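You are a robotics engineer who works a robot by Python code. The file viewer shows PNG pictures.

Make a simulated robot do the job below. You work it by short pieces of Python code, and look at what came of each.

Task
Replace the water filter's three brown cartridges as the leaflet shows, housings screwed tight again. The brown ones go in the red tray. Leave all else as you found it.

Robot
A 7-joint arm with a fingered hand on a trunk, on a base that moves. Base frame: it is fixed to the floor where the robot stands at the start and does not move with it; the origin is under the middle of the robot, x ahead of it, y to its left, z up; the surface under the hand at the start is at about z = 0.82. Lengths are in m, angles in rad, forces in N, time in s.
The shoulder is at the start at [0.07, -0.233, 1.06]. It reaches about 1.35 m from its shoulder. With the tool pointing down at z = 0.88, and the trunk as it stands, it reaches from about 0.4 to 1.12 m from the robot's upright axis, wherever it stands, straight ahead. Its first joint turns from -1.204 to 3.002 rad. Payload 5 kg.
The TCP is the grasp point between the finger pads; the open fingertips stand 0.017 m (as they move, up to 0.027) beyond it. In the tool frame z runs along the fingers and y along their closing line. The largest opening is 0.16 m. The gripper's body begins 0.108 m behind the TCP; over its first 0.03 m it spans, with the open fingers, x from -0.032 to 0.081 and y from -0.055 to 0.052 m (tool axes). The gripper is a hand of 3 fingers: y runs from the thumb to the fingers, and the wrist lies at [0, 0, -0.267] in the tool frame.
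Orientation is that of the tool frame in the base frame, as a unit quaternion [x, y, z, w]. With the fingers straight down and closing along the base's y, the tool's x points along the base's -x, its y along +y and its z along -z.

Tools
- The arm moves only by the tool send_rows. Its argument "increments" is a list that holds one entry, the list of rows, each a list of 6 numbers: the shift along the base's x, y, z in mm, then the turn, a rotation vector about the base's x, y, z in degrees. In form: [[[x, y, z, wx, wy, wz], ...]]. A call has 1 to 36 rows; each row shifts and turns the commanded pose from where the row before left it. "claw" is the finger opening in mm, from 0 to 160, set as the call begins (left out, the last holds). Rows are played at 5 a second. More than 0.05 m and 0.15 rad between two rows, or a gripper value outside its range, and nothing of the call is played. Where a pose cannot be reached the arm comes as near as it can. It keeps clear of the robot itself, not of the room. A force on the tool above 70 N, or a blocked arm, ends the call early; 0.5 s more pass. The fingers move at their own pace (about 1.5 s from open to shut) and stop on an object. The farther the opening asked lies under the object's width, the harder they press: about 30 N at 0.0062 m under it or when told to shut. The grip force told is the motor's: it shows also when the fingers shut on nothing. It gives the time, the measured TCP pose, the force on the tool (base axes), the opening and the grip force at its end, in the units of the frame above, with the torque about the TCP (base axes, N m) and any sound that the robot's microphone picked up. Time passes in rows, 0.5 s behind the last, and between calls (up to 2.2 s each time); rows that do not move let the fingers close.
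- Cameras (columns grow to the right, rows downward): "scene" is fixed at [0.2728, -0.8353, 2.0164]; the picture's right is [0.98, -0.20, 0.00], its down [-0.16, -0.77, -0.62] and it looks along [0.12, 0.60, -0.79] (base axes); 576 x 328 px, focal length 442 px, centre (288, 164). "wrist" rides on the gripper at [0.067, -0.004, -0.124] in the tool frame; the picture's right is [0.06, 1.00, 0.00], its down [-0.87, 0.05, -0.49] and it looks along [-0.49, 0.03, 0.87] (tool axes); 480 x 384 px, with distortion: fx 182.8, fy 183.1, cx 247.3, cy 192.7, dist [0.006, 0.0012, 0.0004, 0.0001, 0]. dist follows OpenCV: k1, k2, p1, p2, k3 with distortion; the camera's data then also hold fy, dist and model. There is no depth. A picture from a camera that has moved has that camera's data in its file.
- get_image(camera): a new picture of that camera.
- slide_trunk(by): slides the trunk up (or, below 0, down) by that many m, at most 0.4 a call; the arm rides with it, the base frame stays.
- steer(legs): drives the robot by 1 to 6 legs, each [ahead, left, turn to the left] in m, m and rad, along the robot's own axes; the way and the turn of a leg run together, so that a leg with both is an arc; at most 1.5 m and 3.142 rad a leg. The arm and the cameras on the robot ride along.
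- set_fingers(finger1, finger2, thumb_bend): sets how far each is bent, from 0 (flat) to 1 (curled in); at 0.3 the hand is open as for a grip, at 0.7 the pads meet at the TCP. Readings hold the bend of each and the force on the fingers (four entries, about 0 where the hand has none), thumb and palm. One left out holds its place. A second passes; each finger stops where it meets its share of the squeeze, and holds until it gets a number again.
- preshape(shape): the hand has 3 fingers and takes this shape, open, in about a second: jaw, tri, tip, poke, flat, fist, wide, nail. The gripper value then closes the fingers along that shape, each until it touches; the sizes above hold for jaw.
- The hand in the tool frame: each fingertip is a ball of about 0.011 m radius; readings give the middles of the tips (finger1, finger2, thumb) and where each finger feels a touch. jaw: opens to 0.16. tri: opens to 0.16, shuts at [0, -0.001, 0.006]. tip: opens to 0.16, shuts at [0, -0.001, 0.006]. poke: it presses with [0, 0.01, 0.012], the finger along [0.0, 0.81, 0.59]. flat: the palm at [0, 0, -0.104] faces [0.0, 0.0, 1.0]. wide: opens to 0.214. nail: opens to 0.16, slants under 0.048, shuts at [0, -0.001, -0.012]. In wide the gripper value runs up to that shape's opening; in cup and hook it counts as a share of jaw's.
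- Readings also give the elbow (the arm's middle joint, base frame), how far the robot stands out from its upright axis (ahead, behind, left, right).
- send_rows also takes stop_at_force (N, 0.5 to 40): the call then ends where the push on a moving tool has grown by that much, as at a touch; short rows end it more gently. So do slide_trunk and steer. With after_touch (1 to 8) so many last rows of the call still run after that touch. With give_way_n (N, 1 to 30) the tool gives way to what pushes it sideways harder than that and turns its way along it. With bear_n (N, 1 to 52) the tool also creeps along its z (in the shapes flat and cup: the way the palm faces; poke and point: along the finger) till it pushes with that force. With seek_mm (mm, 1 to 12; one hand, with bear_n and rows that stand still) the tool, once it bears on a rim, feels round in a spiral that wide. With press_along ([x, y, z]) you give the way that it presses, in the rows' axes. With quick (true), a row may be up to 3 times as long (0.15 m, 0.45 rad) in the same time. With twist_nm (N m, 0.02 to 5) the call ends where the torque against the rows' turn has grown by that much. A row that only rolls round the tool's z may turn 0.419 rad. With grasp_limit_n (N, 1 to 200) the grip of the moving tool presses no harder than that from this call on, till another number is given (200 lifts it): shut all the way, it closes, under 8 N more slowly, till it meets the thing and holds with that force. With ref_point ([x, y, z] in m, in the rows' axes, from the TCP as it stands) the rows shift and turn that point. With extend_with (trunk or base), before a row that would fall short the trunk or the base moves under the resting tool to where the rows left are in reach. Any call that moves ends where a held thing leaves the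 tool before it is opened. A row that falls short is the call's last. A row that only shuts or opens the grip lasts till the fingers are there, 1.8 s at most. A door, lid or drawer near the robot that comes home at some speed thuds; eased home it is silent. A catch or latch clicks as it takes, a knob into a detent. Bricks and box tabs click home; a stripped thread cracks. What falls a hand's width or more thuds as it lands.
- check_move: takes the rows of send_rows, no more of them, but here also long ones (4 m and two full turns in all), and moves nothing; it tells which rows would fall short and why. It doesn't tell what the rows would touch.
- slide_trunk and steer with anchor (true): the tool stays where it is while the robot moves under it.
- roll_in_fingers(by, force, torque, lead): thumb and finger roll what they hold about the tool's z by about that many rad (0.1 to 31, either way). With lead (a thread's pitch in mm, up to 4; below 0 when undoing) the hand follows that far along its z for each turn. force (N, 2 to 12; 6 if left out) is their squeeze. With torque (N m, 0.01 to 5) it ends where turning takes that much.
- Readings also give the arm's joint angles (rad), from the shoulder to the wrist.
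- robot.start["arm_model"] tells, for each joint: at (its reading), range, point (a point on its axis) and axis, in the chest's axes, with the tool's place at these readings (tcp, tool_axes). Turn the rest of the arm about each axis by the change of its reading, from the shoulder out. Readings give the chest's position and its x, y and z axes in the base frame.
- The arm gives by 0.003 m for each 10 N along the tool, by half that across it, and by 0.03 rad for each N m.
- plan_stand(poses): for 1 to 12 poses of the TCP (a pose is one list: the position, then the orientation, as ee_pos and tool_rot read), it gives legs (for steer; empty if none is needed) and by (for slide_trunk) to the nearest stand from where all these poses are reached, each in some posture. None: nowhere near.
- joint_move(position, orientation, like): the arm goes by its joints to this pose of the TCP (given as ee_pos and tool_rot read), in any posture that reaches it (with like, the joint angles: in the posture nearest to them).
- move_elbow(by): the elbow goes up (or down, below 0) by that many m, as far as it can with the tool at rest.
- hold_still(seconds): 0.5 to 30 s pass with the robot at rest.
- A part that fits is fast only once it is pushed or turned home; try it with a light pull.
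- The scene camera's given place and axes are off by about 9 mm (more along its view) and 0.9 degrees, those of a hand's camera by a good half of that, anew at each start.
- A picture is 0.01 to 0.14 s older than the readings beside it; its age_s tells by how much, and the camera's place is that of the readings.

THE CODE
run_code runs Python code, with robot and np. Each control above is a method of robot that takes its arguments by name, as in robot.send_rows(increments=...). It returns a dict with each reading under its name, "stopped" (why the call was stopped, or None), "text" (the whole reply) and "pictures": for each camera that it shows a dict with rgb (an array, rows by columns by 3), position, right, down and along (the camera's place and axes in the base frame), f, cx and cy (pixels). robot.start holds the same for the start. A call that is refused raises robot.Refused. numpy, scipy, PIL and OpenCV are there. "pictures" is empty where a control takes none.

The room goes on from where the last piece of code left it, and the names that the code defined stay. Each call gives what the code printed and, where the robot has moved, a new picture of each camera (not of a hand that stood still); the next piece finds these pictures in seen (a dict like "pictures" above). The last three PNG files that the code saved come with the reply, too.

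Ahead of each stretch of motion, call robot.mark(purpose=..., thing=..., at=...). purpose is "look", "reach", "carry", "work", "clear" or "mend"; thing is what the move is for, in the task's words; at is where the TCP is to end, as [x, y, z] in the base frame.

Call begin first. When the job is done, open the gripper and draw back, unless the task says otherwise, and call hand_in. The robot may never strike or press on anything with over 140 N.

Request:
begin()

```text
The code runs in /workdir/runs/start0.
time_s: 0.0
ee_pos: [0.5702, -0.4853, 0.9741]
tool_rot: [0.0, 1.0, 0.0, -0.001]
wrist_force: [-0.2, -0.4, 0.3]
wrist_torque: [0.0, 0.01, -0.02]
grip_width: 0.1601
gripper_force: 0.1
shape: jaw
bend: [0.3, 0.3, 0.3]
finger forces: [0.0, 0.1, 0.0, 0.0, 0.0, 0.0]
fingertips: [[0.0144, 0.0901, 0.0062], [-0.0148, 0.09, 0.0068], [-0.0002, -0.0918, 0.0051]]
joint angles: [-0.187, 2.258, 0.318, 2.098, -1.248, 0.602, 0.808]
elbow: [0.1728, -0.6579, 1.4131]
trunk travel left (down, up): [-0.45, 0.49]
robot x, y, heading: [0.003, 0.0006, -0.001]
stands out: [0.635, 0.28, 0.28, 0.769]
chest position: [0.0027, -0.0044, 1.0601]
chest axes: [[1.0, 0.0, -0.0026], [0.0, 1.0, 0.0051], [0.0026, -0.0051, 1.0]]
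at 0 s; pictures: scene, wrist
```

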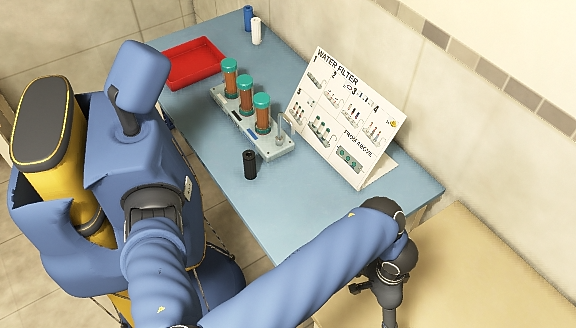

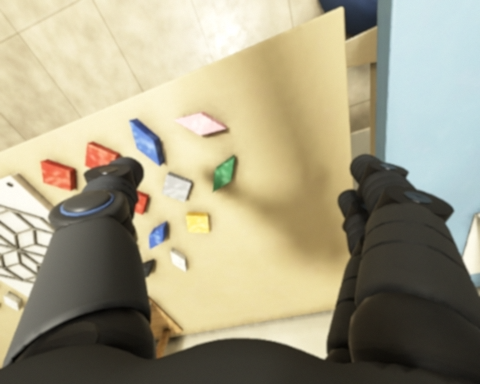

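```python
from PIL import Image
import cv2
print({k:(v if k!='pictures' else None) for k,v in robot.start.items()})
p=robot.start['pictures']['scene']
print({k:v for k,v in p.items() if k!='rgb'})
print({k:v for k,v in robot.start['pictures']['wrist'].items() if k!='rgb'})
im=Image.fromarray(p['rgb'])
im.crop((270,35,420,200)).resize((900,990),Image.LANCZOS).save('a.png')
im.crop((150,0,310,190)).resize((960,1140),Image.LANCZOS).save('b.png')
im.resize((1728,984),Image.LANCZOS).save('c.png')
```

```text
{'stopped': None, 'text': 'time_s: 0.0\nee_pos: [0.5702, -0.4853, 0.9741]\ntool_rot: [0.0, 1.0, 0.0, -0.001]\nwrist_force: [-0.2, -0.4, 0.3]\nwrist_torque: [0.0, 0.01, -0.02]\ngrip_width: 0.1601\ngripper_force: 0.1\nshape: jaw\nbend: [0.3, 0.3, 0.3]\nfinger forces: [0.0, 0.1, 0.0, 0.0, 0.0, 0.0]\nfingertips: [[0.0144, 0.0901, 0.0062], [-0.0148, 0.09, 0.0068], [-0.0002, -0.0918, 0.0051]]\njoint angles: [-0.187, 2.258, 0.318, 2.098, -1.248, 0.602, 0.808]\nelbow: [0.1728, -0.6579, 1.4131]\ntrunk travel left (down, up): [-0.45, 0.49]\nrobot x, y, heading: [0.003, 0.0006, -0.001]\nstands out: [0.635, 0.28, 0.28, 0.769]\nchest position: [0.0027, -0.0044, 1.0601]\nchest axes: [[1.0, 0.0, -0.0026], [0.0, 1.0, 0.0051], [0.0026, -0.0051, 1.0]]', 'time_s': 0.0, 'ee_pos': [0.5702, -0.4853, 0.9741], 'tool_rot': [0.0, 1.0, 0.0, -0.001], 'wrist_force': [-0.2, -0.4, 0.3], 'wrist_torque': [0.0, 0.01, -0.02], 'grip_width': 0.1601, 'gripper_force': 0.1, 'shape': 'jaw', 'bend': [0.3, 0.3, 0.3], 'finger forces': [0.0, 0.1, 0.0, 0.0, 0.0, 0.0], 'fingertips': [[0.0144, 0.0901, 0.0062], [-0.0148, 0.09, 0.0068], [-0.0002, -0.0918, 0.0051]], 'joint angles': [-0.187, 2.258, 0.318, 2.098, -1.248, 0.602, 0.808], 'elbow': [0.1728, -0.6579, 1.4131], 'trunk travel left (down, up)': [-0.45, 0.49], 'robot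 x, y, heading': [0.003, 0.0006, -0.001], 'stands out': [0.635, 0.28, 0.28, 0.769], 'chest position': [0.0027, -0.0044, 1.0601], 'chest axes': [[1.0, 0.0, -0.0026], [0.0, 1.0, 0.0051], [0.0026, -0.0051, 1.0]], 'pictures': None, 'arm_model': {'at': [-0.18745, 2.25898, 0.31713, 2.09823, -1.24826, 0.60144, 0.80774], 'range': [[-1.15192, 2.96706], [-0.40143, 2.56563], [-2.56563, 2.56563], [0.03491, 2.51327], [-1.46608, 1.46608], [-2.00713, 2.00713], [-3.00197, 3.00197]], 'point': [[0.0673, -0.1399, 0.0014], [0.0673, -0.2278, 0.0019], [0.0869, -0.3574, 0.1077], [0.1697, -0.6523, 0.357], [0.5257, -0.4366, 0.2669], [0.5645, -0.4742, 0.1898], [0.5647, -0.4747, 0.1348]], 'axis': [[0.0, -1.0, 0.0051], [-0.983, 0.001, 0.1837], [0.1167, -0.7692, 0.6283], [-0.1717, 0.6075, 0.7756], [0.5932, -0.5647, 0.5737], [0.6915, 0.7224, -0.004], [0.0042, -0.0095, -0.9999]], 'slides': [False, False, False, False, False, False, False], 'tcp': [0.5656, -0.4767, -0.077], 'tool_axes': [[-1.0, 0.0004, -0.0042], [0.0005, 1.0, -0.0095], [0.0042, -0.0095, -0.9999]]}}
{'position': array([ 0.2728, -0.8353,  2.0164]), 'right': array([ 0.9804, -0.1971,  0.    ]), 'down': array([-0.1553, -0.7725, -0.6157]), 'along': array([ 0.1214,  0.6037, -0.7879]), 'f': 442.0, 'cx': 288.0, 'cy': 164.0, 'age_s': 0.081}
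{'position': array([ 0.5037, -0.4908,  1.0977]), 'right': array([-6.230e-02,  9.981e-01,  9.000e-04]), 'down': array([0.8697, 0.0538, 0.4907]), 'along': array([ 0.4896,  0.0312, -0.8714]), 'f': 182.8, 'cx': 247.3, 'cy': 192.7, 'fy': 183.1, 'dist': array([0.006 , 0.0012, 0.0004, 0.0001, 0.    ]), 'model': 'radial', 'age_s': 0.047}
at 0 s; pictures: a.png, b.png, c.png
```

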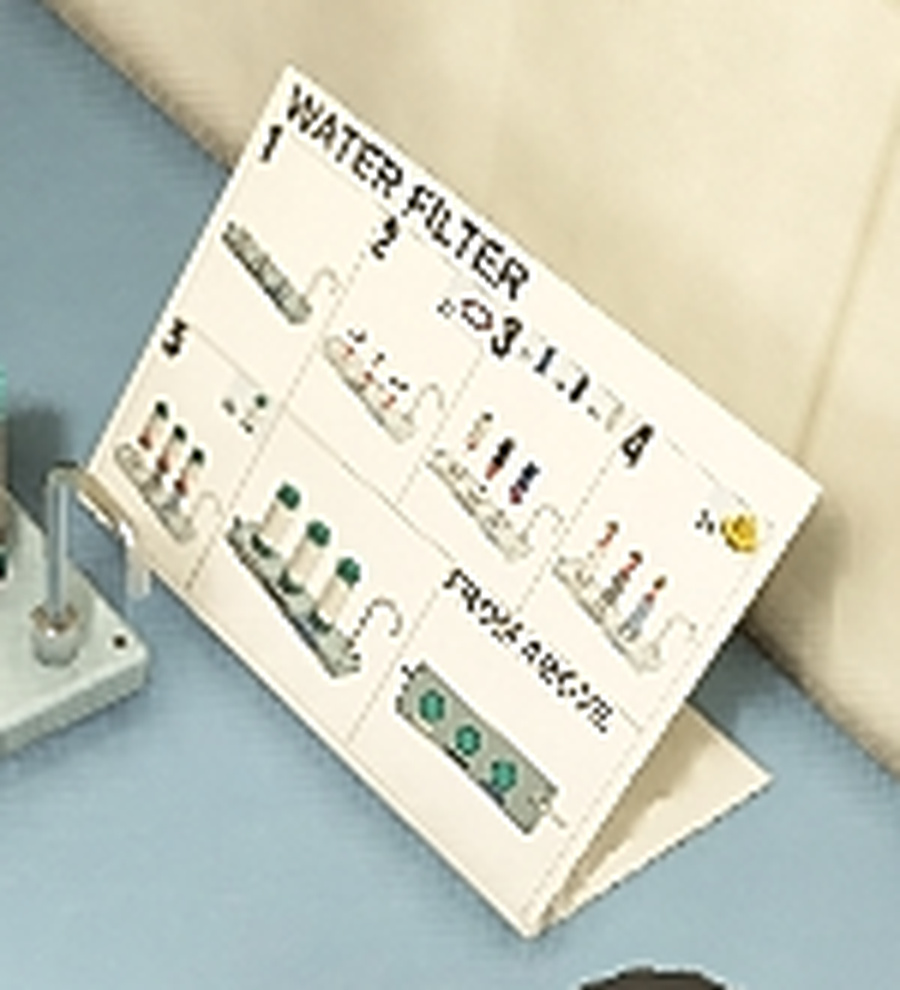

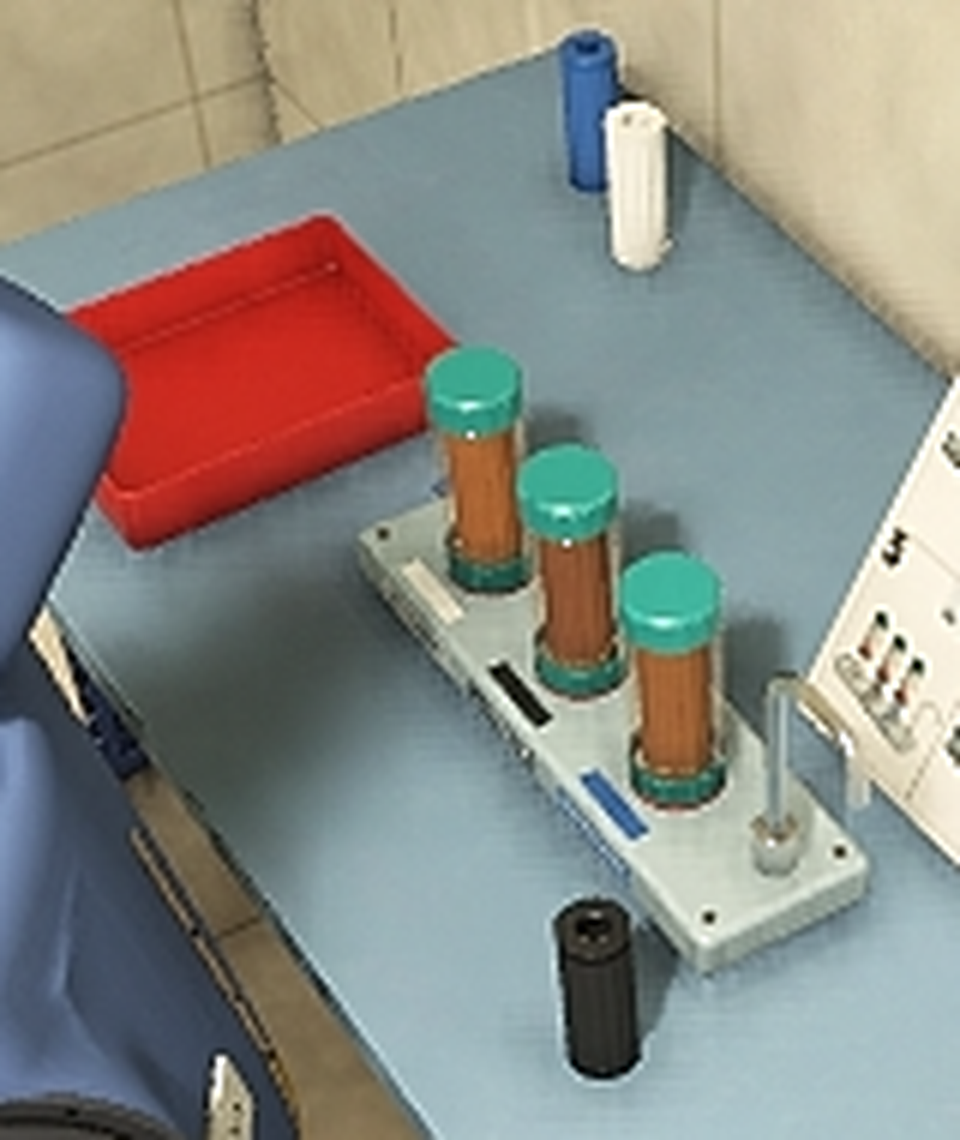

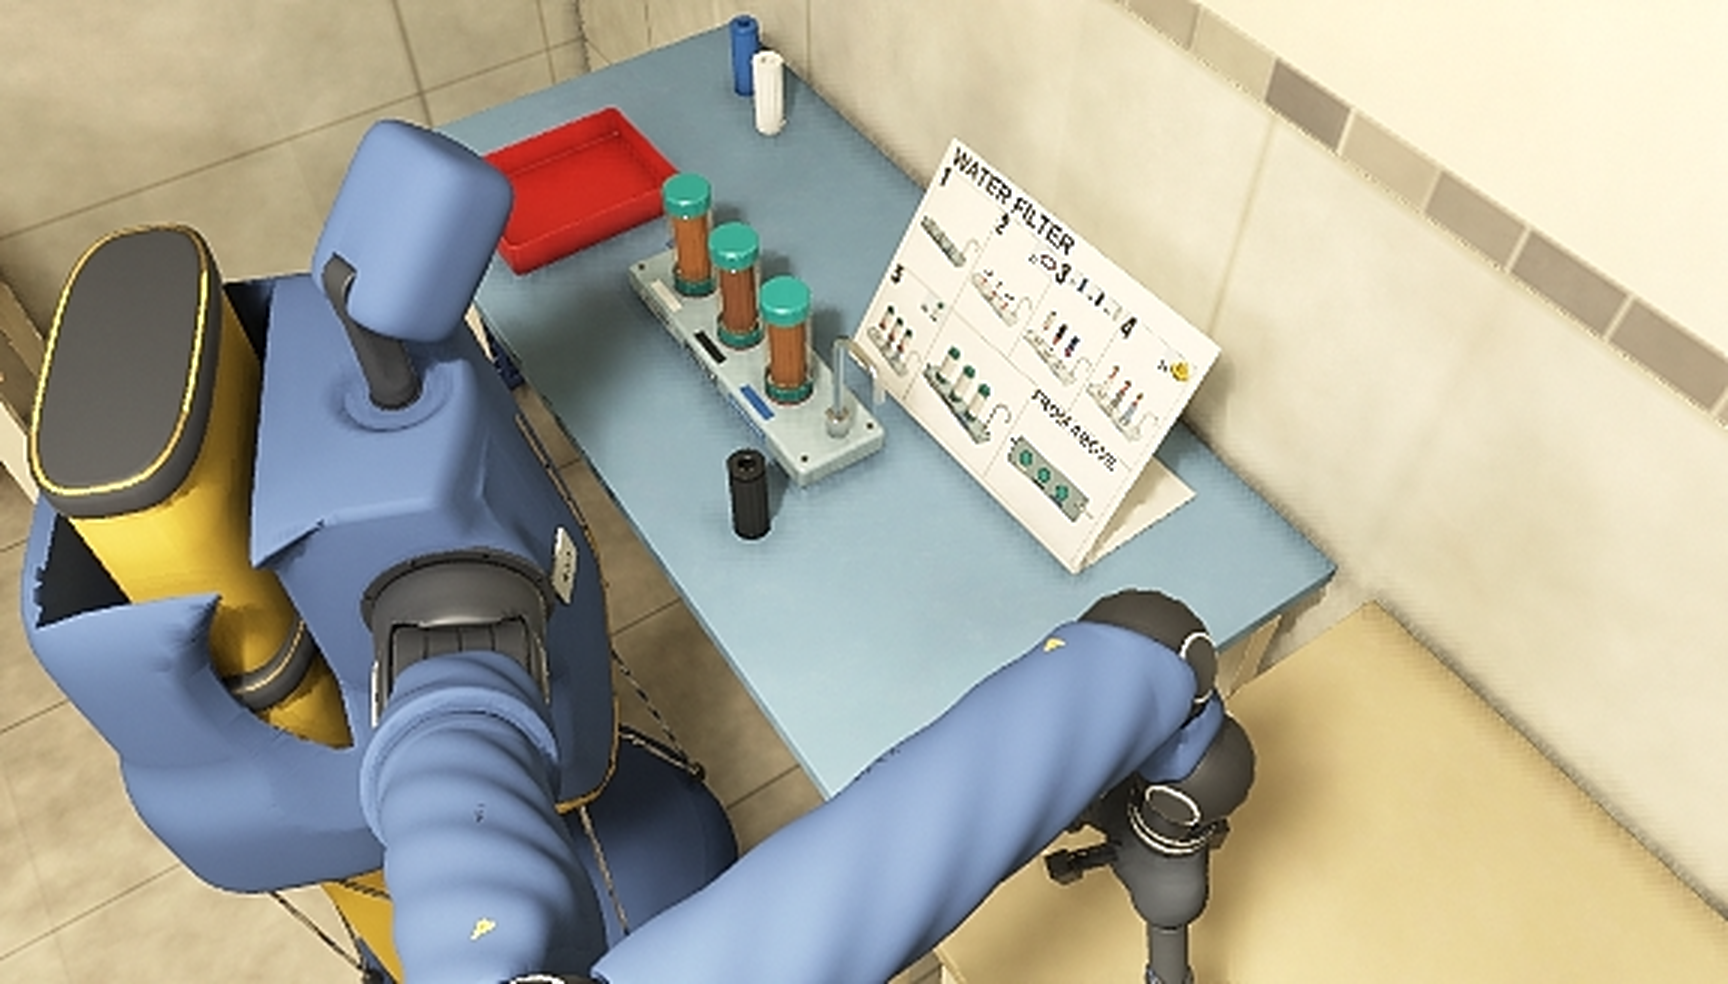

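```python
from scipy.spatial.transform import Rotation as Rot
np.set_printoptions(precision=4,suppress=True)
def ray(p,u,v):
    if 'dist' in p:
        K=np.array([[p['f'],0,p['cx']],[0,p.get('fy',p['f']),p['cy']],[0,0,1]])
        x,y=cv2.undistortPoints(np.array([[[u,v]]],float),K,np.array(p['dist']))[0,0]
    else:
        x=(u-p['cx'])/p['f'];y=(v-p['cy'])/p['f']
    d=np.array(p['along'])+x*np.array(p['right'])+y*np.array(p['down'])
    return np.array(p['position']),d
def onz(p,u,v,z):
    o,d=ray(p,u,v); return o+d*(z-o[2])/d[2]
def proj(p,X):
    X=np.array(X,float)-p['position']
    z=X@p['along'];x=X@p['right']/z;y=X@p['down']/z
    if 'dist' in p:
        k1,k2,p1,p2,k3=p['dist'];r2=x*x+y*y;s=1+k1*r2+k2*r2*r2
        x,y=x*s+2*p1*x*y+p2*(r2+2*x*x),y*s+p1*(r2+2*y*y)+2*p2*x*y
    return np.stack([p['cx']+p['f']*x,p['cy']+p.get('fy',p['f'])*y],-1)
def avg(cam,n=8):
    ps=[robot.get_image(camera=cam)['pictures'][cam] for i in range(n)]
    q=dict(ps[-1]); q['rgb']=np.mean([a['rgb'].astype(float) for a in ps],0).round().astype(np.uint8)
    return q
def crop(p,box,s,name):
    im=Image.fromarray(p['rgb']).crop(box)
    im.resize((int(im.width*s),int(im.height*s)),Image.BICUBIC).save(name)
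S0=avg('scene',8)
crop(S0,(270,35,420,200),7,'a.png')
crop(S0,(195,45,305,190),8,'b.png')
for n,(u,v) in dict(black_base=(250.3,176),white=(256.5,42),blue=(248.5,30),tabNR=(445,190),tabFL=(244,7),tabnear=(276,265),baseA=(267.5,161),baseB=(295,147),baseC=(210,93),tray1=(173,91),tray2=(226,68),leafA=(359,191),leafB=(284,113),leafC=(398,164)).items():
    print(n,onz(S0,u,v,0.82),onz(S0,u,v,0.78))
for n,(u,v) in dict(c1=(229,64),c2=(245,80),c3=(262,98)).items():
    print(n,onz(S0,u,v,0.98),onz(S0,u,v,0.95))
W0=robot.start['pictures']['wrist']
```

```text
black_base [0.3227 0.0562 0.82  ] [0.3244 0.086  0.78  ]
white [0.4556 0.7735 0.82  ] [0.4617 0.8273 0.78  ]
blue [0.4337 0.8671 0.82  ] [0.4391 0.924  0.78  ]
tabNR [ 0.9413 -0.1265  0.82  ] [ 0.9637 -0.1028  0.78  ]
tabFL [0.4388 1.0516 0.82  ] [0.4443 1.1147 0.78  ]
tabnear [ 0.3492 -0.278   0.82  ] [ 0.3518 -0.2594  0.78  ]
baseA [0.3903 0.1082 0.82  ] [0.3942 0.1398 0.78  ]
baseB [0.4965 0.1514 0.82  ] [0.504  0.1844 0.78  ]
baseC [0.2265 0.4889 0.82  ] [0.2249 0.5331 0.78  ]
tray1 [0.0844 0.5291 0.82  ] [0.0781 0.5747 0.78  ]
tray2 [0.305  0.6262 0.82  ] [0.3061 0.6751 0.78  ]
leafA [ 0.6632 -0.0746  0.82  ] [ 0.6763 -0.0492  0.78  ]
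leafB [0.4905 0.324  0.82  ] [0.4978 0.3627 0.78  ]
leafC [0.8276 0.0069 0.82  ] [0.8462 0.0351 0.78  ]
c1 [0.3138 0.4507 0.98  ] [0.315  0.4879 0.95  ]
c2 [0.3586 0.3537 0.98  ] [0.3611 0.3881 0.95  ]
c3 [0.4022 0.2527 0.98  ] [0.406  0.2842 0.95  ]
at 0 s; pictures: a.png, b.png
```

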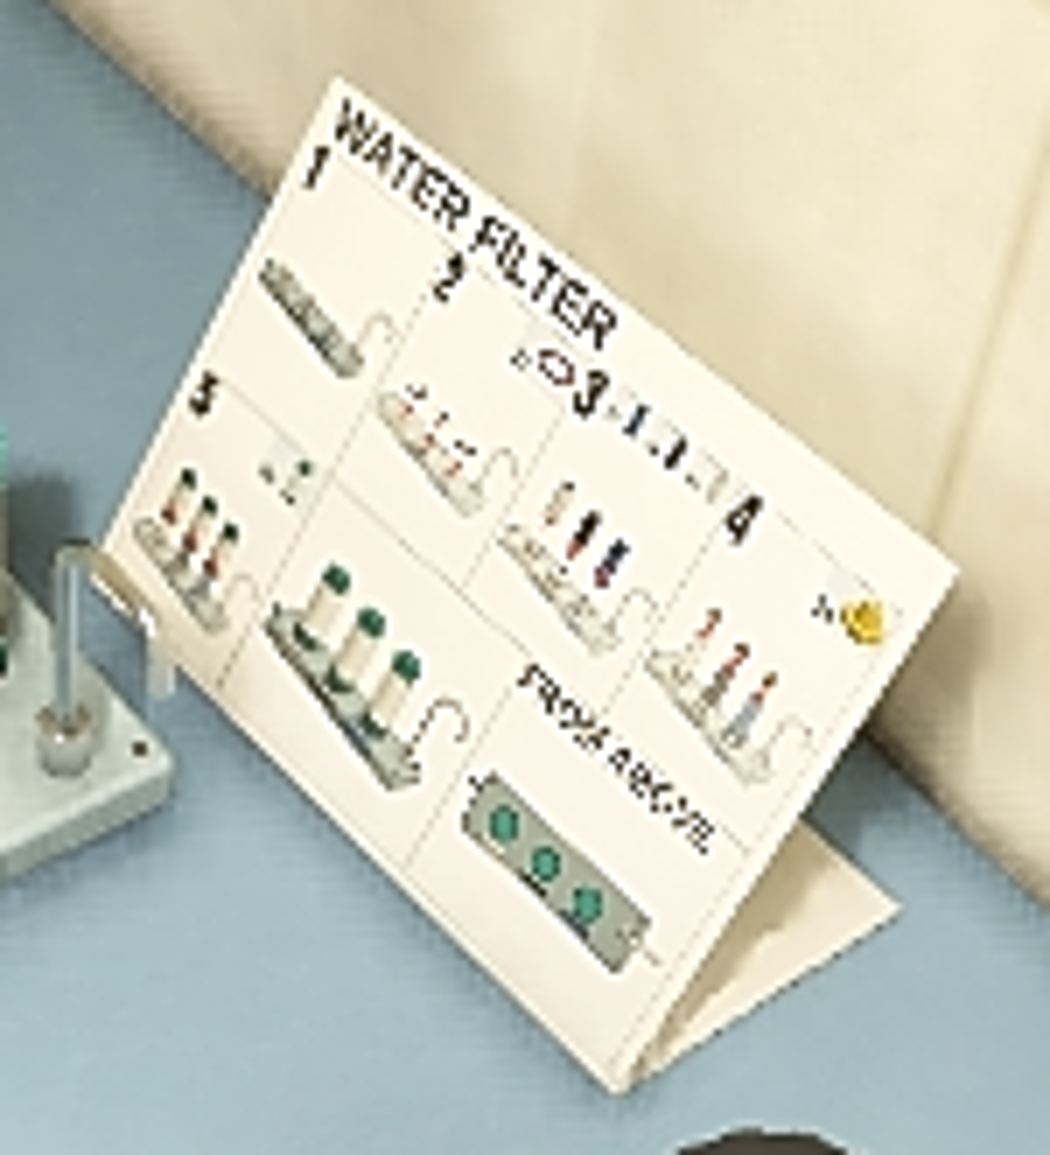

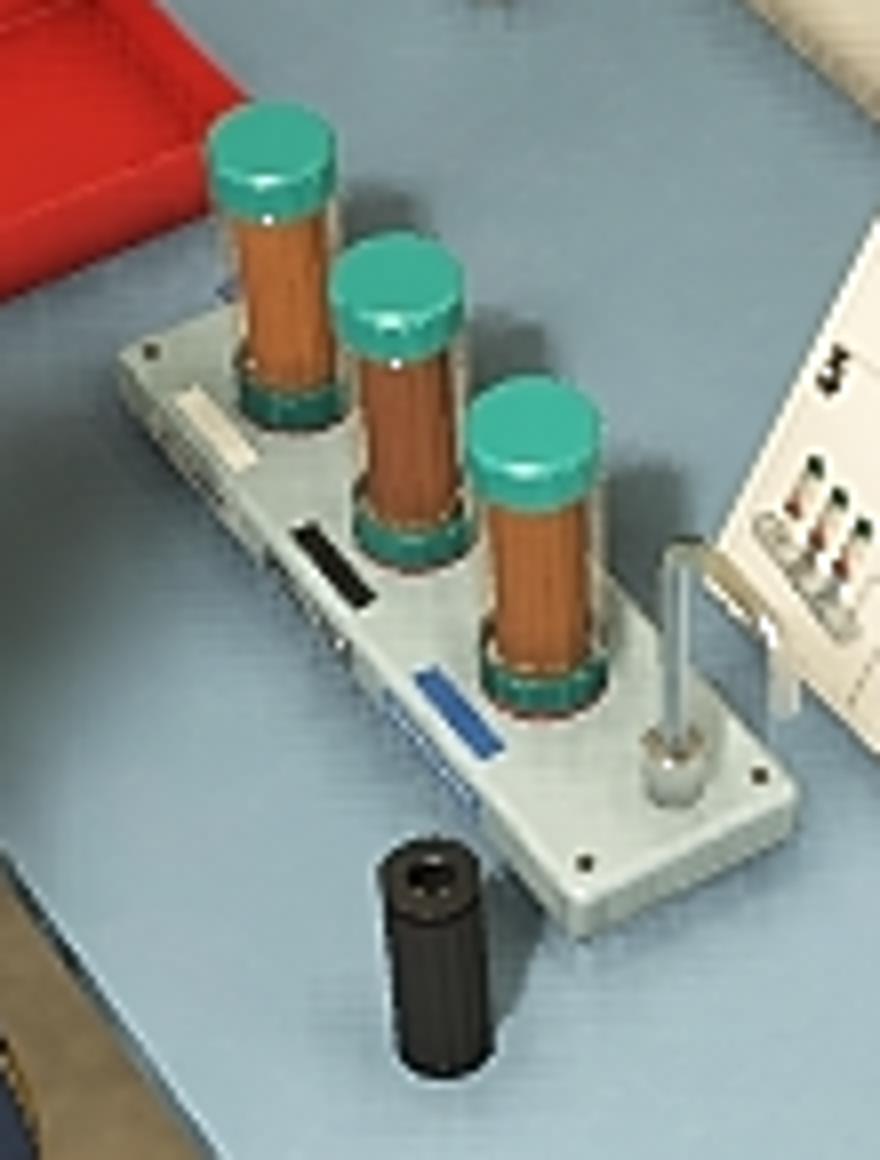

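```python
W0=avg('wrist',6)
crop(W0,(300,0,480,384),3,'a.png')
crop(S0,(300,140,480,328),6,'b.png')
crop(S0,(130,0,290,140),7,'c.png')
```

```text
at 0 s; pictures: a.png, b.png, c.png
```

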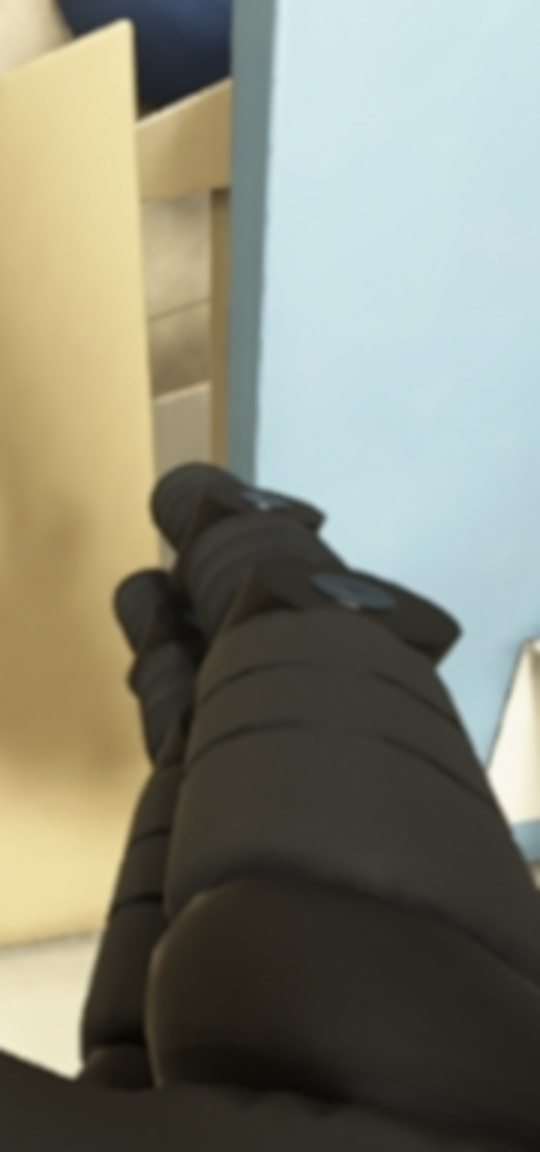

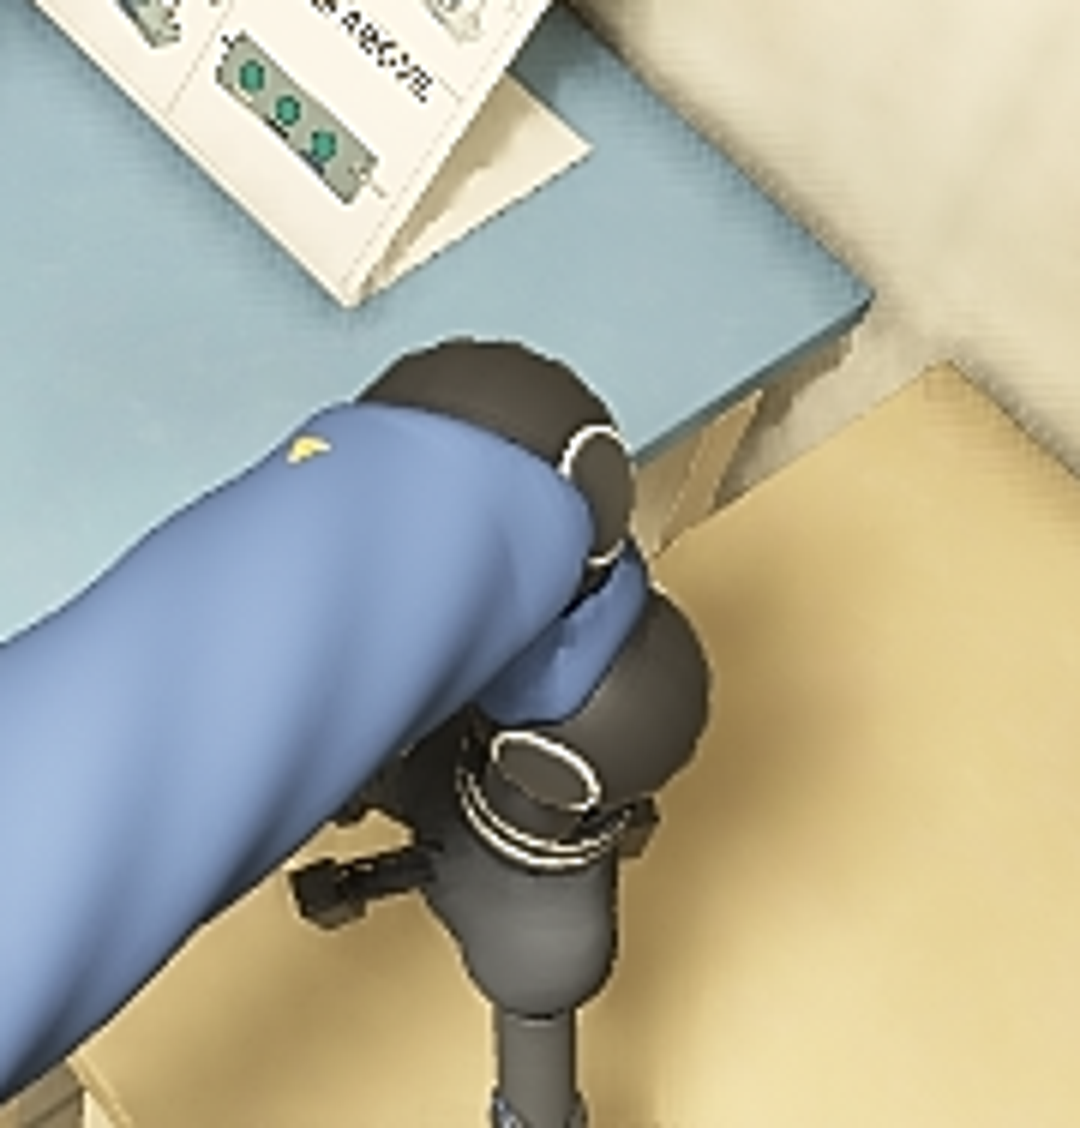

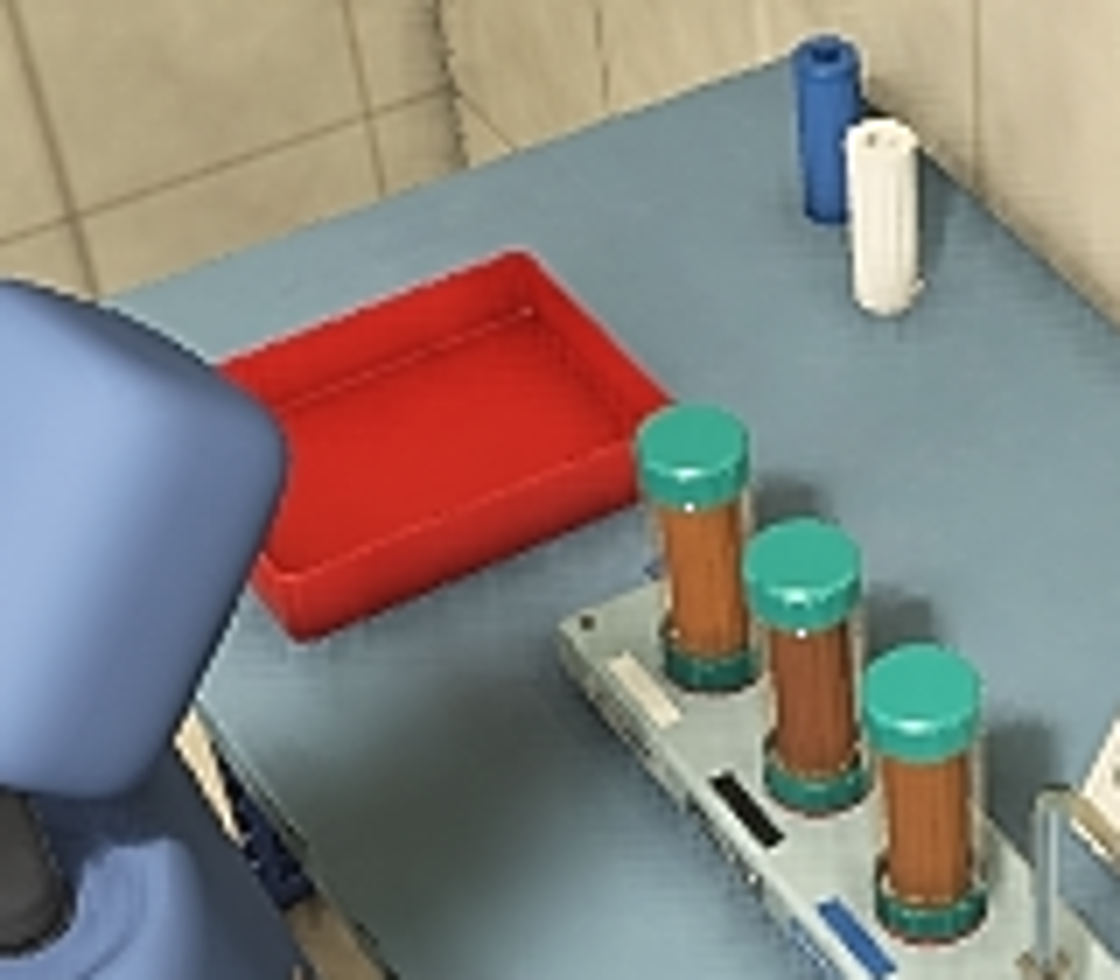

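```python
def tri(obs):
    A=np.zeros((3,3));b=np.zeros(3)
    rs=[]
    for p,u,v in obs:
        o,d=ray(p,u,v);d=d/np.linalg.norm(d);M=np.eye(3)-np.outer(d,d);A+=M;b+=M@o;rs.append((o,M))
    X=np.linalg.solve(A,b);return X,[round(float(np.linalg.norm(M@(X-o))),4) for o,M in rs]
print(tri([(S0,358.3,191),(W0,477,213)]))
for z in (0.74,0.78,0.8,0.82,0.84,0.86):
    a=onz(S0,445.3,188.7,z);b=onz(S0,406,215,z);c=onz(W0,391.5,0,z);d=onz(W0,385,160,z)
    t=(a-b)/np.linalg.norm(a-b);n=np.array([-t[1],t[0],0])
    print(z,t,(c-a)@n,(d-a)@n,(d-c)/np.linalg.norm(d-c))
print(onz(S0,457.5,200,0.82),onz(W0,343,7,0.82),onz(W0,351,135,0.82),onz(S0,409,233,0.82))
```

```text
(array([ 0.6589, -0.0881,  0.8401]), [0.0046, 0.0046])
0.74 [0.9187 0.3949 0.    ] 0.03543842553246373 0.03077330339003671 [0.926  0.3774 0.    ]
0.78 [0.9187 0.3949 0.    ] 0.023162285879893822 0.01901884359683788 [0.926  0.3774 0.    ]
0.8 [0.9187 0.3949 0.    ] 0.01702421605360852 0.013141613700238338 [0.926  0.3774 0.    ]
0.82 [0.9187 0.3949 0.    ] 0.010886146227323305 0.007264383803638758 [0.926  0.3774 0.    ]
0.84 [0.9187 0.3949 0.    ] 0.004748076401038322 0.0013871539070394057 [0.926  0.3774 0.    ]
0.86 [0.9187 0.3949 0.    ] -0.001389993425246541 -0.004490075989559883 [0.926  0.3774 0.    ]
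[ 0.9648 -0.1712  0.82  ] [ 0.4188 -0.3901  0.82  ] [ 0.5527 -0.334   0.82  ] [ 0.7675 -0.2545  0.82  ]
at 0 s; pictures: none, as the robot has not moved
```

```python
from scipy.optimize import least_squares
AM=robot.start['arm_model']
q0=np.array(AM['at']);RNG=np.array(AM['range'])
def fk(q):
    R=np.eye(3);t=np.zeros(3);pts=[]
    for i in range(7):
        p=np.array(AM['point'][i]);a=np.array(AM['axis'][i]);a=a/np.linalg.norm(a)
        pts.append(R@p+t)
        Ri=Rot.from_rotvec(a*(q[i]-q0[i])).as_matrix()
        t=R@(p-Ri@p)+t;R=R@Ri
    return R@np.array(AM['tcp'])+t,R@np.array(AM['tool_axes']).T,np.array(pts)
TH=np.arctan2(0.395,0.9187)
U=np.array([np.cos(TH),np.sin(TH),0]);V=np.array([-np.sin(TH),np.cos(TH),0]);Z=np.array([0,0,1.])
def T(X): X=np.array(X);return np.array([X@U,X@V,X[2]])
def B(u,v,z): return u*U+v*V+z*Z
for n,(u,v) in dict(black_base=(250.3,175.5),white=(256.5,42),blue=(248.5,29.5),tabNR=(445,190),tabFL=(244,7),tabnear=(276,265),baseA=(267.5,161),baseB=(295,147),baseC=(210,93),tray1=(173,91),tray2=(226,68),leafA=(359,191),leafB=(284,113),leafC=(398,164)).items():
    print(n,T(onz(S0,u,v,0.84)))
for n,(u,v),(u2,v2) in [('c1',(229,63.2),(231.5,93.5)),('c2',(244.8,80.2),(246.7,110.5)),('c3',(261.8,98.3),(263,128.7))]:
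    print(n,T(onz(S0,u2,v2,0.875)),[T(onz(S0,u,v,z)) for z in (0.98,1.0,1.02)])
print('leaf top',[T(onz(S0,406.5,116.5,z)) for z in (1.05,1.1,1.15)])
print('floor',T(onz(S0,172,128,0)),T(onz(S0,10,160,0)))
Rd=np.diag([-1.,1,-1])
def ik(p,R,qs):
    mid=RNG.mean(1);half=(RNG[:,1]-RNG[:,0])/2
    def f(q):
        a,b,_=fk(q);return np.r_[(a-p)*10,Rot.from_matrix(b@R.T).as_rotvec()*3,0.03*((q-mid)/half)**3,0.005*(q-qs)]
    r=least_squares(f,np.clip(qs,RNG[:,0]+1e-3,RNG[:,1]-1e-3),bounds=(RNG[:,0],RNG[:,1]));return r.x,np.linalg.norm(r.fun[:6])
for ur,vr,h in [(-0.15,0.35,0.15),(-0.15,0.35,0.3),(-0.12,0.42,0.3)]:
    print(ur,vr,h)
    for n,P in dict(c3=(0.455,0.05,0.99),c3u=(0.455,0.05,1.15),c1=(0.455,0.27,0.99),c1u=(0.455,0.27,1.15),blk=(0.31,-0.1,0.94),blu=(0.73,0.6,0.94),bluu=(0.7,0.6,1.1),tray=(0.38,0.52,0.94),trayu=(0.38,0.52,1.1)).items():
        q,e=ik(np.array(P)-[ur,vr,1.06+h],Rd,q0);print(' ',n,q.round(2),round(e,3),(fk(q)[2][3]+[ur,vr,1.06+h]).round(2))
```

```text
black_base [ 0.3131 -0.0875  0.84  ]
white [0.7106 0.5072 0.84  ]
blue [0.7292 0.6033 0.84  ]
tabNR [ 0.7999 -0.4945  0.84  ]
tabFL [0.8035 0.7649 0.84  ]
tabnear [ 0.2061 -0.4014  0.84  ]
baseA [ 0.3933 -0.0684  0.84  ]
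baseB [ 0.506  -0.0707  0.84  ]
baseC [0.3931 0.339  0.84  ]
tray1 [0.2805 0.4305 0.84  ]
tray2 [0.5174 0.4326 0.84  ]
leafA [ 0.5688 -0.3396  0.84  ]
leafB [0.5676 0.0875 0.84  ]
leafC [ 0.749  -0.3298  0.84  ]
c1 [0.444  0.2547 0.875 ] [array([0.4685, 0.2939, 0.98  ]), array([0.458 , 0.2714, 1.    ]), array([0.4474, 0.2488, 1.02  ])]
c2 [0.4444 0.146  0.875 ] [array([0.468 , 0.1828, 0.98  ]), array([0.4575, 0.1624, 1.    ]), array([0.4469, 0.142 , 1.02  ])]
c3 [0.4448 0.0374 0.875 ] [array([0.468 , 0.0725, 0.98  ]), array([0.4575, 0.0542, 1.    ]), array([0.4469, 0.0359, 1.02  ])]
leaf top [array([ 0.7491, -0.3074,  1.05  ]), array([ 0.7063, -0.3368,  1.1   ]), array([ 0.6634, -0.3662,  1.15  ])]
floor [0.3867 1.0616 0.    ] [-0.5007  1.3672  0.    ]
-0.15 0.35 0.15
  c3 [-0.66  2.37  0.65  2.21 -1.04  0.38  1.24] 0.0 [ 0.2  -0.25  1.53]
  c3u [-0.41  2.43  0.65  2.12 -1.14  0.67  1.16] 0.0 [ 0.12 -0.23  1.61]
  c1 [-1.15  2.57  1.36  2.16 -1.39  0.31  1.58] 0.026 [ 0.37 -0.15  1.41]
  c1u [-0.92  2.57  1.42  2.07 -1.47  0.57  1.49] 0.06 [ 0.31 -0.15  1.51]
  blk [-0.23  2.15  0.07  2.42 -1.01  0.23  1.  ] 0.0 [ 0.02 -0.34  1.51]
  blu [-1.15  2.57  1.16  1.91 -0.69  0.17  1.43] 2.872 [ 0.37 -0.15  1.4 ]
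  bluu [-1.15  2.57  1.39  1.88 -0.89  0.26  1.47] 2.602 [ 0.37 -0.15  1.41]
  tray [-1.15  2.57  1.3   2.32 -0.91  0.17  1.81] 1.696 [ 0.37 -0.15  1.4 ]
  trayu [-1.09  2.57  1.56  2.26 -1.08  0.4   1.88] 1.543 [ 0.35 -0.15  1.44]
-0.15 0.35 0.3
  c3 [-0.91  2.39  0.61  2.19 -0.92  0.13  1.25] 0.0 [ 0.27 -0.25  1.6 ]
  c3u [-0.64  2.38  0.65  2.21 -1.05  0.4   1.24] 0.0 [ 0.19 -0.25  1.68]
  c1 [-1.15  2.57  1.01  2.2  -1.03  0.1   1.55] 0.331 [ 0.37 -0.16  1.54]
  c1u [-1.15  2.57  1.39  2.15 -1.41  0.32  1.57] 0.017 [ 0.37 -0.15  1.56]
  blk [-0.63  2.08  0.14  2.36 -0.89 -0.06  0.97] 0.0 [ 0.11 -0.36  1.57]
  blu [-1.15  2.57  0.97  1.95 -0.53  0.09  1.4 ] 3.3 [ 0.37 -0.16  1.54]
  bluu [-1.15  2.57  1.18  1.94 -0.72  0.17  1.46] 2.759 [ 0.37 -0.15  1.55]
  tray [-1.15  2.57  1.    2.33 -0.67 -0.    1.67] 2.119 [ 0.37 -0.16  1.54]
  trayu [-1.15  2.57  1.32  2.32 -0.92  0.19  1.81] 1.677 [ 0.37 -0.15  1.56]
-0.12 0.42 0.3
  c3 [-0.8   2.28  0.46  2.23 -0.92  0.11  1.13] 0.0 [ 0.24 -0.22  1.6 ]
  c3u [-0.5   2.29  0.47  2.24 -1.05  0.39  1.12] 0.0 [ 0.16 -0.22  1.68]
  c1 [-1.08  2.57  0.89  2.26 -1.01  0.08  1.56] 0.001 [ 0.39 -0.09  1.57]
  c1u [-0.8   2.54  0.94  2.27 -1.06  0.38  1.57] 0.001 [ 0.31 -0.1   1.68]
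  blk [-0.34  1.98 -0.16  2.33 -0.92 -0.05  0.78] 0.0 [ 0.06 -0.32  1.56]
  blu [-1.15  2.57  0.95  1.96 -0.58  0.1   1.39] 2.725 [ 0.4  -0.09  1.54]
  bluu [-1.15  2.57  1.19  1.94 -0.81  0.19  1.45] 2.194 [ 0.4  -0.08  1.55]
  tray [-1.15  2.57  0.98  2.38 -0.73 -0.02  1.69] 1.633 [ 0.4  -0.09  1.54]
  trayu [-1.15  2.57  1.35  2.37 -1.03  0.21  1.85] 1.197 [ 0.4  -0.08  1.56]
at 0 s; pictures: none, as the robot has not moved
```

```python
rng=np.random.default_rng(0)
KP=dict(c3=(0.445,0.04,1.0),c3u=(0.445,0.04,1.17),c1=(0.445,0.255,1.0),c1u=(0.445,0.255,1.17),blk=(0.31,-0.09,0.94),blu=(0.73,0.6,0.94),bluu=(0.7,0.6,1.1),tray=(0.38,0.52,0.94),trayu=(0.38,0.52,1.1))
def test(ur,vr,h,hd=0,qs=q0):
    print('stand',ur,vr,h,hd)
    Rz=Rot.from_euler('z',-hd).as_matrix()
    for n,P in KP.items():
        q,e=ik(Rz@(np.array(P)-[ur,vr,1.06+h]),Rz@Rd,qs);print(' ',n,q.round(2),round(e,3),(Rz.T@fk(q)[2][3]+[ur,vr,1.06+h]).round(2))
for i in range(14):
    qs=RNG[:,0]+rng.random(7)*(RNG[:,1]-RNG[:,0])
    q,e=ik(np.array(KP['blu'])-[-0.15,0.35,1.06+0.4],Rd,qs);print(q.round(2),round(e,3),fk(q)[2][3].round(2))
Qd=(Rot.from_euler('z',TH)*Rot.from_matrix(Rd)).as_quat()
poses=[list(B(*P))+list(Qd) for P in KP.values()]
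r=robot.plan_stand(poses=poses);print(r['text'])
```

```text
[ 1.56 -0.26 -2.09  0.79 -1.17  0.35  1.13] 0.001 [ 0.6  -0.05 -0.02]
[ 1.26 -0.4   2.57  0.03 -1.47  2.01  0.5 ] 2.407 [ 0.56 -0.03 -0.19]
[ 1.03 -0.4  -0.11  0.49 -1.47 -1.67  0.3 ] 0.105 [ 0.53 -0.01 -0.23]
[-1.15  2.57  0.85  1.98 -0.44  0.05  1.37] 3.72 [ 0.52 -0.51  0.18]
[ 1.26 -0.4   2.57  0.03 -1.47  2.01  0.5 ] 2.407 [ 0.56 -0.03 -0.19]
[ 1.29 -0.35 -2.57  0.03  1.47  2.01 -2.88] 1.45 [ 0.56 -0.02 -0.17]
[ 2.13 -0.4  -2.57  1.67 -0.34  0.1  -3.  ] 4.089 [0.51 0.01 0.25]
[ 1.53 -0.25 -2.03  0.77 -1.22  0.29  1.09] 0.001 [ 0.6  -0.05 -0.03]
[ 1.03 -0.4  -0.11  0.49 -1.47 -1.67  0.3 ] 0.105 [ 0.53 -0.01 -0.23]
[ 1.35 -0.4   2.57  0.03  1.32  0.98 -2.97] 0.458 [ 0.57 -0.03 -0.14]
[ 1.54 -0.26 -2.05  0.78 -1.2   0.31  1.1 ] 0.001 [ 0.6  -0.05 -0.03]
[ 2.97  2.57  2.57  2.25 -0.18 -0.81 -0.47] 5.164 [ 0.02 -0.52 -0.48]
[-1.15  2.57  0.85  1.98 -0.44  0.05  1.37] 3.72 [ 0.52 -0.51  0.18]
[ 1.32 -0.4   2.57  0.03  1.13  0.99  3.  ] 0.79 [ 0.57 -0.03 -0.16]
legs: [[-0.15, 0.45, 0.0]]
by: 0.0
at 0 s; pictures: scene, wrist
```

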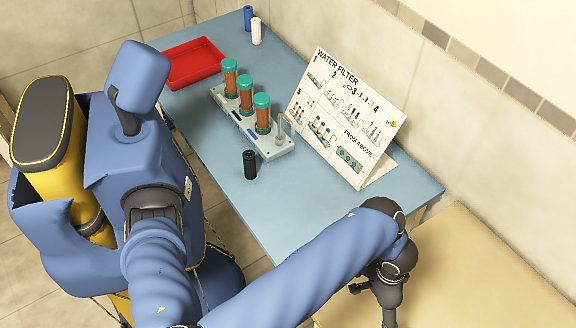

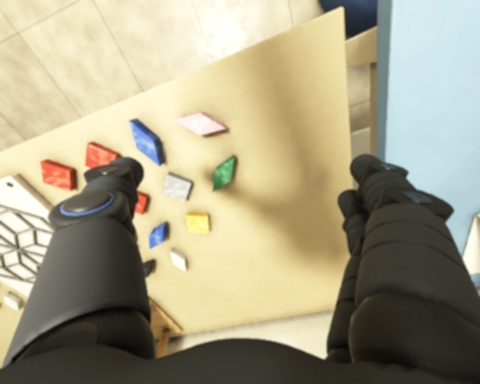

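```python
import time
AX=np.array(AM['axis']);AX/=np.linalg.norm(AX,axis=1)[:,None];PT=np.array(AM['point']);TC=np.array(AM['tcp']);TA=np.array(AM['tool_axes']).T
def fkb(Q):
    n=len(Q);R=np.tile(np.eye(3),(n,1,1));t=np.zeros((n,3));P=[];A=[]
    for i in range(7):
        P.append(R@PT[i]+t);A.append(R@AX[i])
        Ri=Rot.from_rotvec(np.outer(Q[:,i]-q0[i],AX[i])).as_matrix()
        t=np.einsum('nij,nj->ni',R,PT[i]-Ri@PT[i])+t;R=R@Ri
    return R@TC+t,R@TA,np.stack(P,1),np.stack(A,1)
MID=RNG.mean(1);HALF=(RNG[:,1]-RNG[:,0])/2
def ikb(Pt,qs,it=60):
    Q=np.tile(qs,(len(Pt),1))
    for k in range(it):
        p,R,P,A=fkb(Q);z=R[:,:,2]
        e=np.c_[Pt-p,np.cross(z,[0,0,-1.])[:,:2]*0.3]
        J=np.concatenate([np.cross(A,p[:,None]-P),A[:,:,:2]*0.3],2).transpose(0,2,1)[:,:,:6]
        Jp=J.transpose(0,2,1)@np.linalg.inv(J@J.transpose(0,2,1)+1e-4*np.eye(5))
        m=np.minimum(Q-RNG[:,0],RNG[:,1]-Q)[:,:6]
        g=-np.sign(Q-MID)[:,:6]*np.exp(-np.maximum(m,0)/0.2)*0.25*(k<it-8)
        d=np.einsum('nij,nj->ni',Jp,e)+g-np.einsum('nij,nj->ni',Jp@J,g)
        d/=np.maximum(1,np.abs(d).max(1)/0.2)[:,None];Q[:,:6]+=d
    return Q,np.linalg.norm(e,axis=1),P
cands=[(ur,vr,hd,h) for ur in (-0.11,-0.18) for vr in (0.35,0.45,0.55,0.65,0.75) for hd in (0,0.25,0.5,0.75,1.0) for h in (0.1,0.2,0.3,0.4)]
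K=np.array(list(KP.values()))
Pt=np.concatenate([(K-[ur,vr,1.06+h])@Rot.from_euler('z',hd).as_matrix() for ur,vr,hd,h in cands])
Q,e,P=ikb(Pt,q0)
M=(np.minimum(Q-RNG[:,0],RNG[:,1]-Q)[:,:6].min(1)-e*20).reshape(len(cands),-1)
for i in np.argsort(-M.min(1))[:25]: print(cands[i],M[i].round(2))
qB=np.array([1.9,0.3,-2.0,1.5,-0.9,0.3,1.1])
Q2,e2,P2=ikb(Pt,qB)
M2=(np.minimum(Q2-RNG[:,0],RNG[:,1]-Q2)[:,:6].min(1)-e2*20).reshape(len(cands),-1)
print()
for i in np.argsort(-M2.min(1))[:12]: print(cands[i],M2[i].round(2))
```

```text
(-0.18, 0.75, 0.25, 0.2) [0.41 0.24 0.39 0.26 0.41 0.05 0.06 0.07 0.1 ]
(-0.18, 0.35, 0.75, 0.3) [0.14 0.13 0.05 0.04 0.1  0.05 0.12 0.13 0.11]
(-0.18, 0.55, 0.5, 0.2) [0.32 0.16 0.14 0.22 0.18 0.09 0.09 0.02 0.04]
(-0.18, 0.55, 0.5, 0.1) [0.22 0.07 0.17 0.15 0.09 0.09 0.03 0.02 0.12]
(-0.18, 0.55, 0.5, 0.3) [0.38 0.25 0.16 0.16 0.31 0.05 0.11 0.08 0.02]
(-0.18, 0.75, 0.25, 0.3) [0.53 0.34 0.4  0.35 0.53 0.01 0.08 0.12 0.07]
(-0.18, 0.45, 0.75, 0.4) [0.3  0.2  0.13 0.04 0.33 0.01 0.23 0.06 0.01]
(-0.18, 0.35, 0.75, 0.2) [0.12 0.11 0.03 0.11 0.01 0.1  0.09 0.12 0.14]
(-0.18, 0.75, 0.25, 0.1) [0.31 0.14 0.32 0.15 0.31 0.05 0.   0.07 0.17]
(-0.18, 0.75, 0.5, 0.4) [ 0.52  0.32  0.41  0.34  0.48  0.06  0.32  0.14 -0.  ]
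(-0.18, 0.65, 0.5, 0.4) [ 0.52  0.32  0.3   0.23  0.46 -0.    0.21  0.13 -0.01]
(-0.18, 0.45, 0.75, 0.3) [ 0.24  0.11  0.06  0.06  0.18  0.15  0.23  0.05 -0.01]
(-0.18, 0.75, 0.5, 0.2) [ 0.29  0.14  0.33  0.17  0.23  0.3   0.25 -0.02  0.  ]
(-0.18, 0.75, 0.5, 0.1) [ 0.2   0.06  0.23  0.07  0.14  0.27  0.17 -0.02  0.09]
(-0.18, 0.35, 1.0, 0.4) [ 0.2   0.03  0.07 -0.02  0.24  0.1   0.36  0.13  0.02]
(-0.18, 0.65, 0.5, 0.2) [ 0.29  0.14  0.23  0.21  0.19  0.2   0.18 -0.02 -0.  ]
(-0.18, 0.75, 0.5, 0.3) [ 0.4   0.23  0.36  0.26  0.35  0.22  0.3   0.04 -0.03]
(-0.18, 0.65, 0.5, 0.1) [ 0.2   0.05  0.25  0.11  0.1   0.19  0.11 -0.03  0.08]
(-0.18, 0.65, 0.5, 0.3) [ 0.4   0.23  0.24  0.24  0.31  0.13  0.22  0.03 -0.03]
(-0.11, 0.45, 0.5, 0.1) [ 0.13  0.06 -0.01  0.15  0.02  0.01 -0.04 -0.01  0.09]
(-0.18, 0.45, 0.75, 0.2) [ 0.17  0.04  0.04  0.12 -0.04  0.22  0.19 -0.    0.02]
(-0.11, 0.45, 0.5, 0.2) [ 0.11  0.16 -0.04  0.04  0.1   0.    0.01 -0.01  0.01]
(-0.18, 0.45, 0.5, 0.2) [ 0.24  0.2   0.11  0.18  0.19 -0.05 -0.03  0.11  0.14]
(-0.11, 0.45, 0.5, 0.3) [ 0.13  0.12 -0.02 -0.03  0.14 -0.05  0.02 -0.01 -0.02]
(-0.18, 0.35, 1.0, 0.3) [ 0.11 -0.05  0.   -0.01  0.15  0.28  0.33  0.06 -0.  ]

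(-0.11, 0.35, 0, 0.4) [0.28 0.2  0.3  0.22 0.17 0.19 0.23 0.36 0.39]
(-0.18, 0.45, 0, 0.4) [0.27 0.16 0.36 0.33 0.25 0.29 0.34 0.43 0.39]
(-0.11, 0.45, 0, 0.4) [0.24 0.12 0.27 0.18 0.25 0.37 0.4  0.38 0.26]
(-0.18, 0.35, 0, 0.3) [0.27 0.21 0.39 0.38 0.14 0.1  0.15 0.41 0.44]
(-0.18, 0.55, 0, 0.4) [0.24 0.08 0.32 0.25 0.25 0.37 0.37 0.41 0.29]
(-0.11, 0.35, 0, 0.3) [0.22 0.19 0.24 0.23 0.07 0.21 0.23 0.37 0.39]
(-0.18, 0.35, 0, 0.4) [0.31 0.24 0.39 0.38 0.27 0.07 0.16 0.4  0.42]
(-0.18, 0.45, 0, 0.3) [0.2  0.11 0.34 0.31 0.06 0.31 0.33 0.43 0.38]
(-0.18, 0.35, 0, 0.2) [0.23 0.16 0.37 0.35 0.04 0.11 0.12 0.43 0.47]
(-0.18, 0.35, 0.25, 0.4) [0.21 0.04 0.32 0.24 0.22 0.36 0.36 0.42 0.4 ]
(-0.11, 0.45, 0, 0.3) [0.16 0.06 0.2  0.19 0.03 0.38 0.4  0.29 0.24]
(-0.18, 0.55, 0, 0.3) [0.14 0.01 0.28 0.22 0.03 0.36 0.36 0.33 0.27]
at 0 s; pictures: none, as the robot has not moved
```

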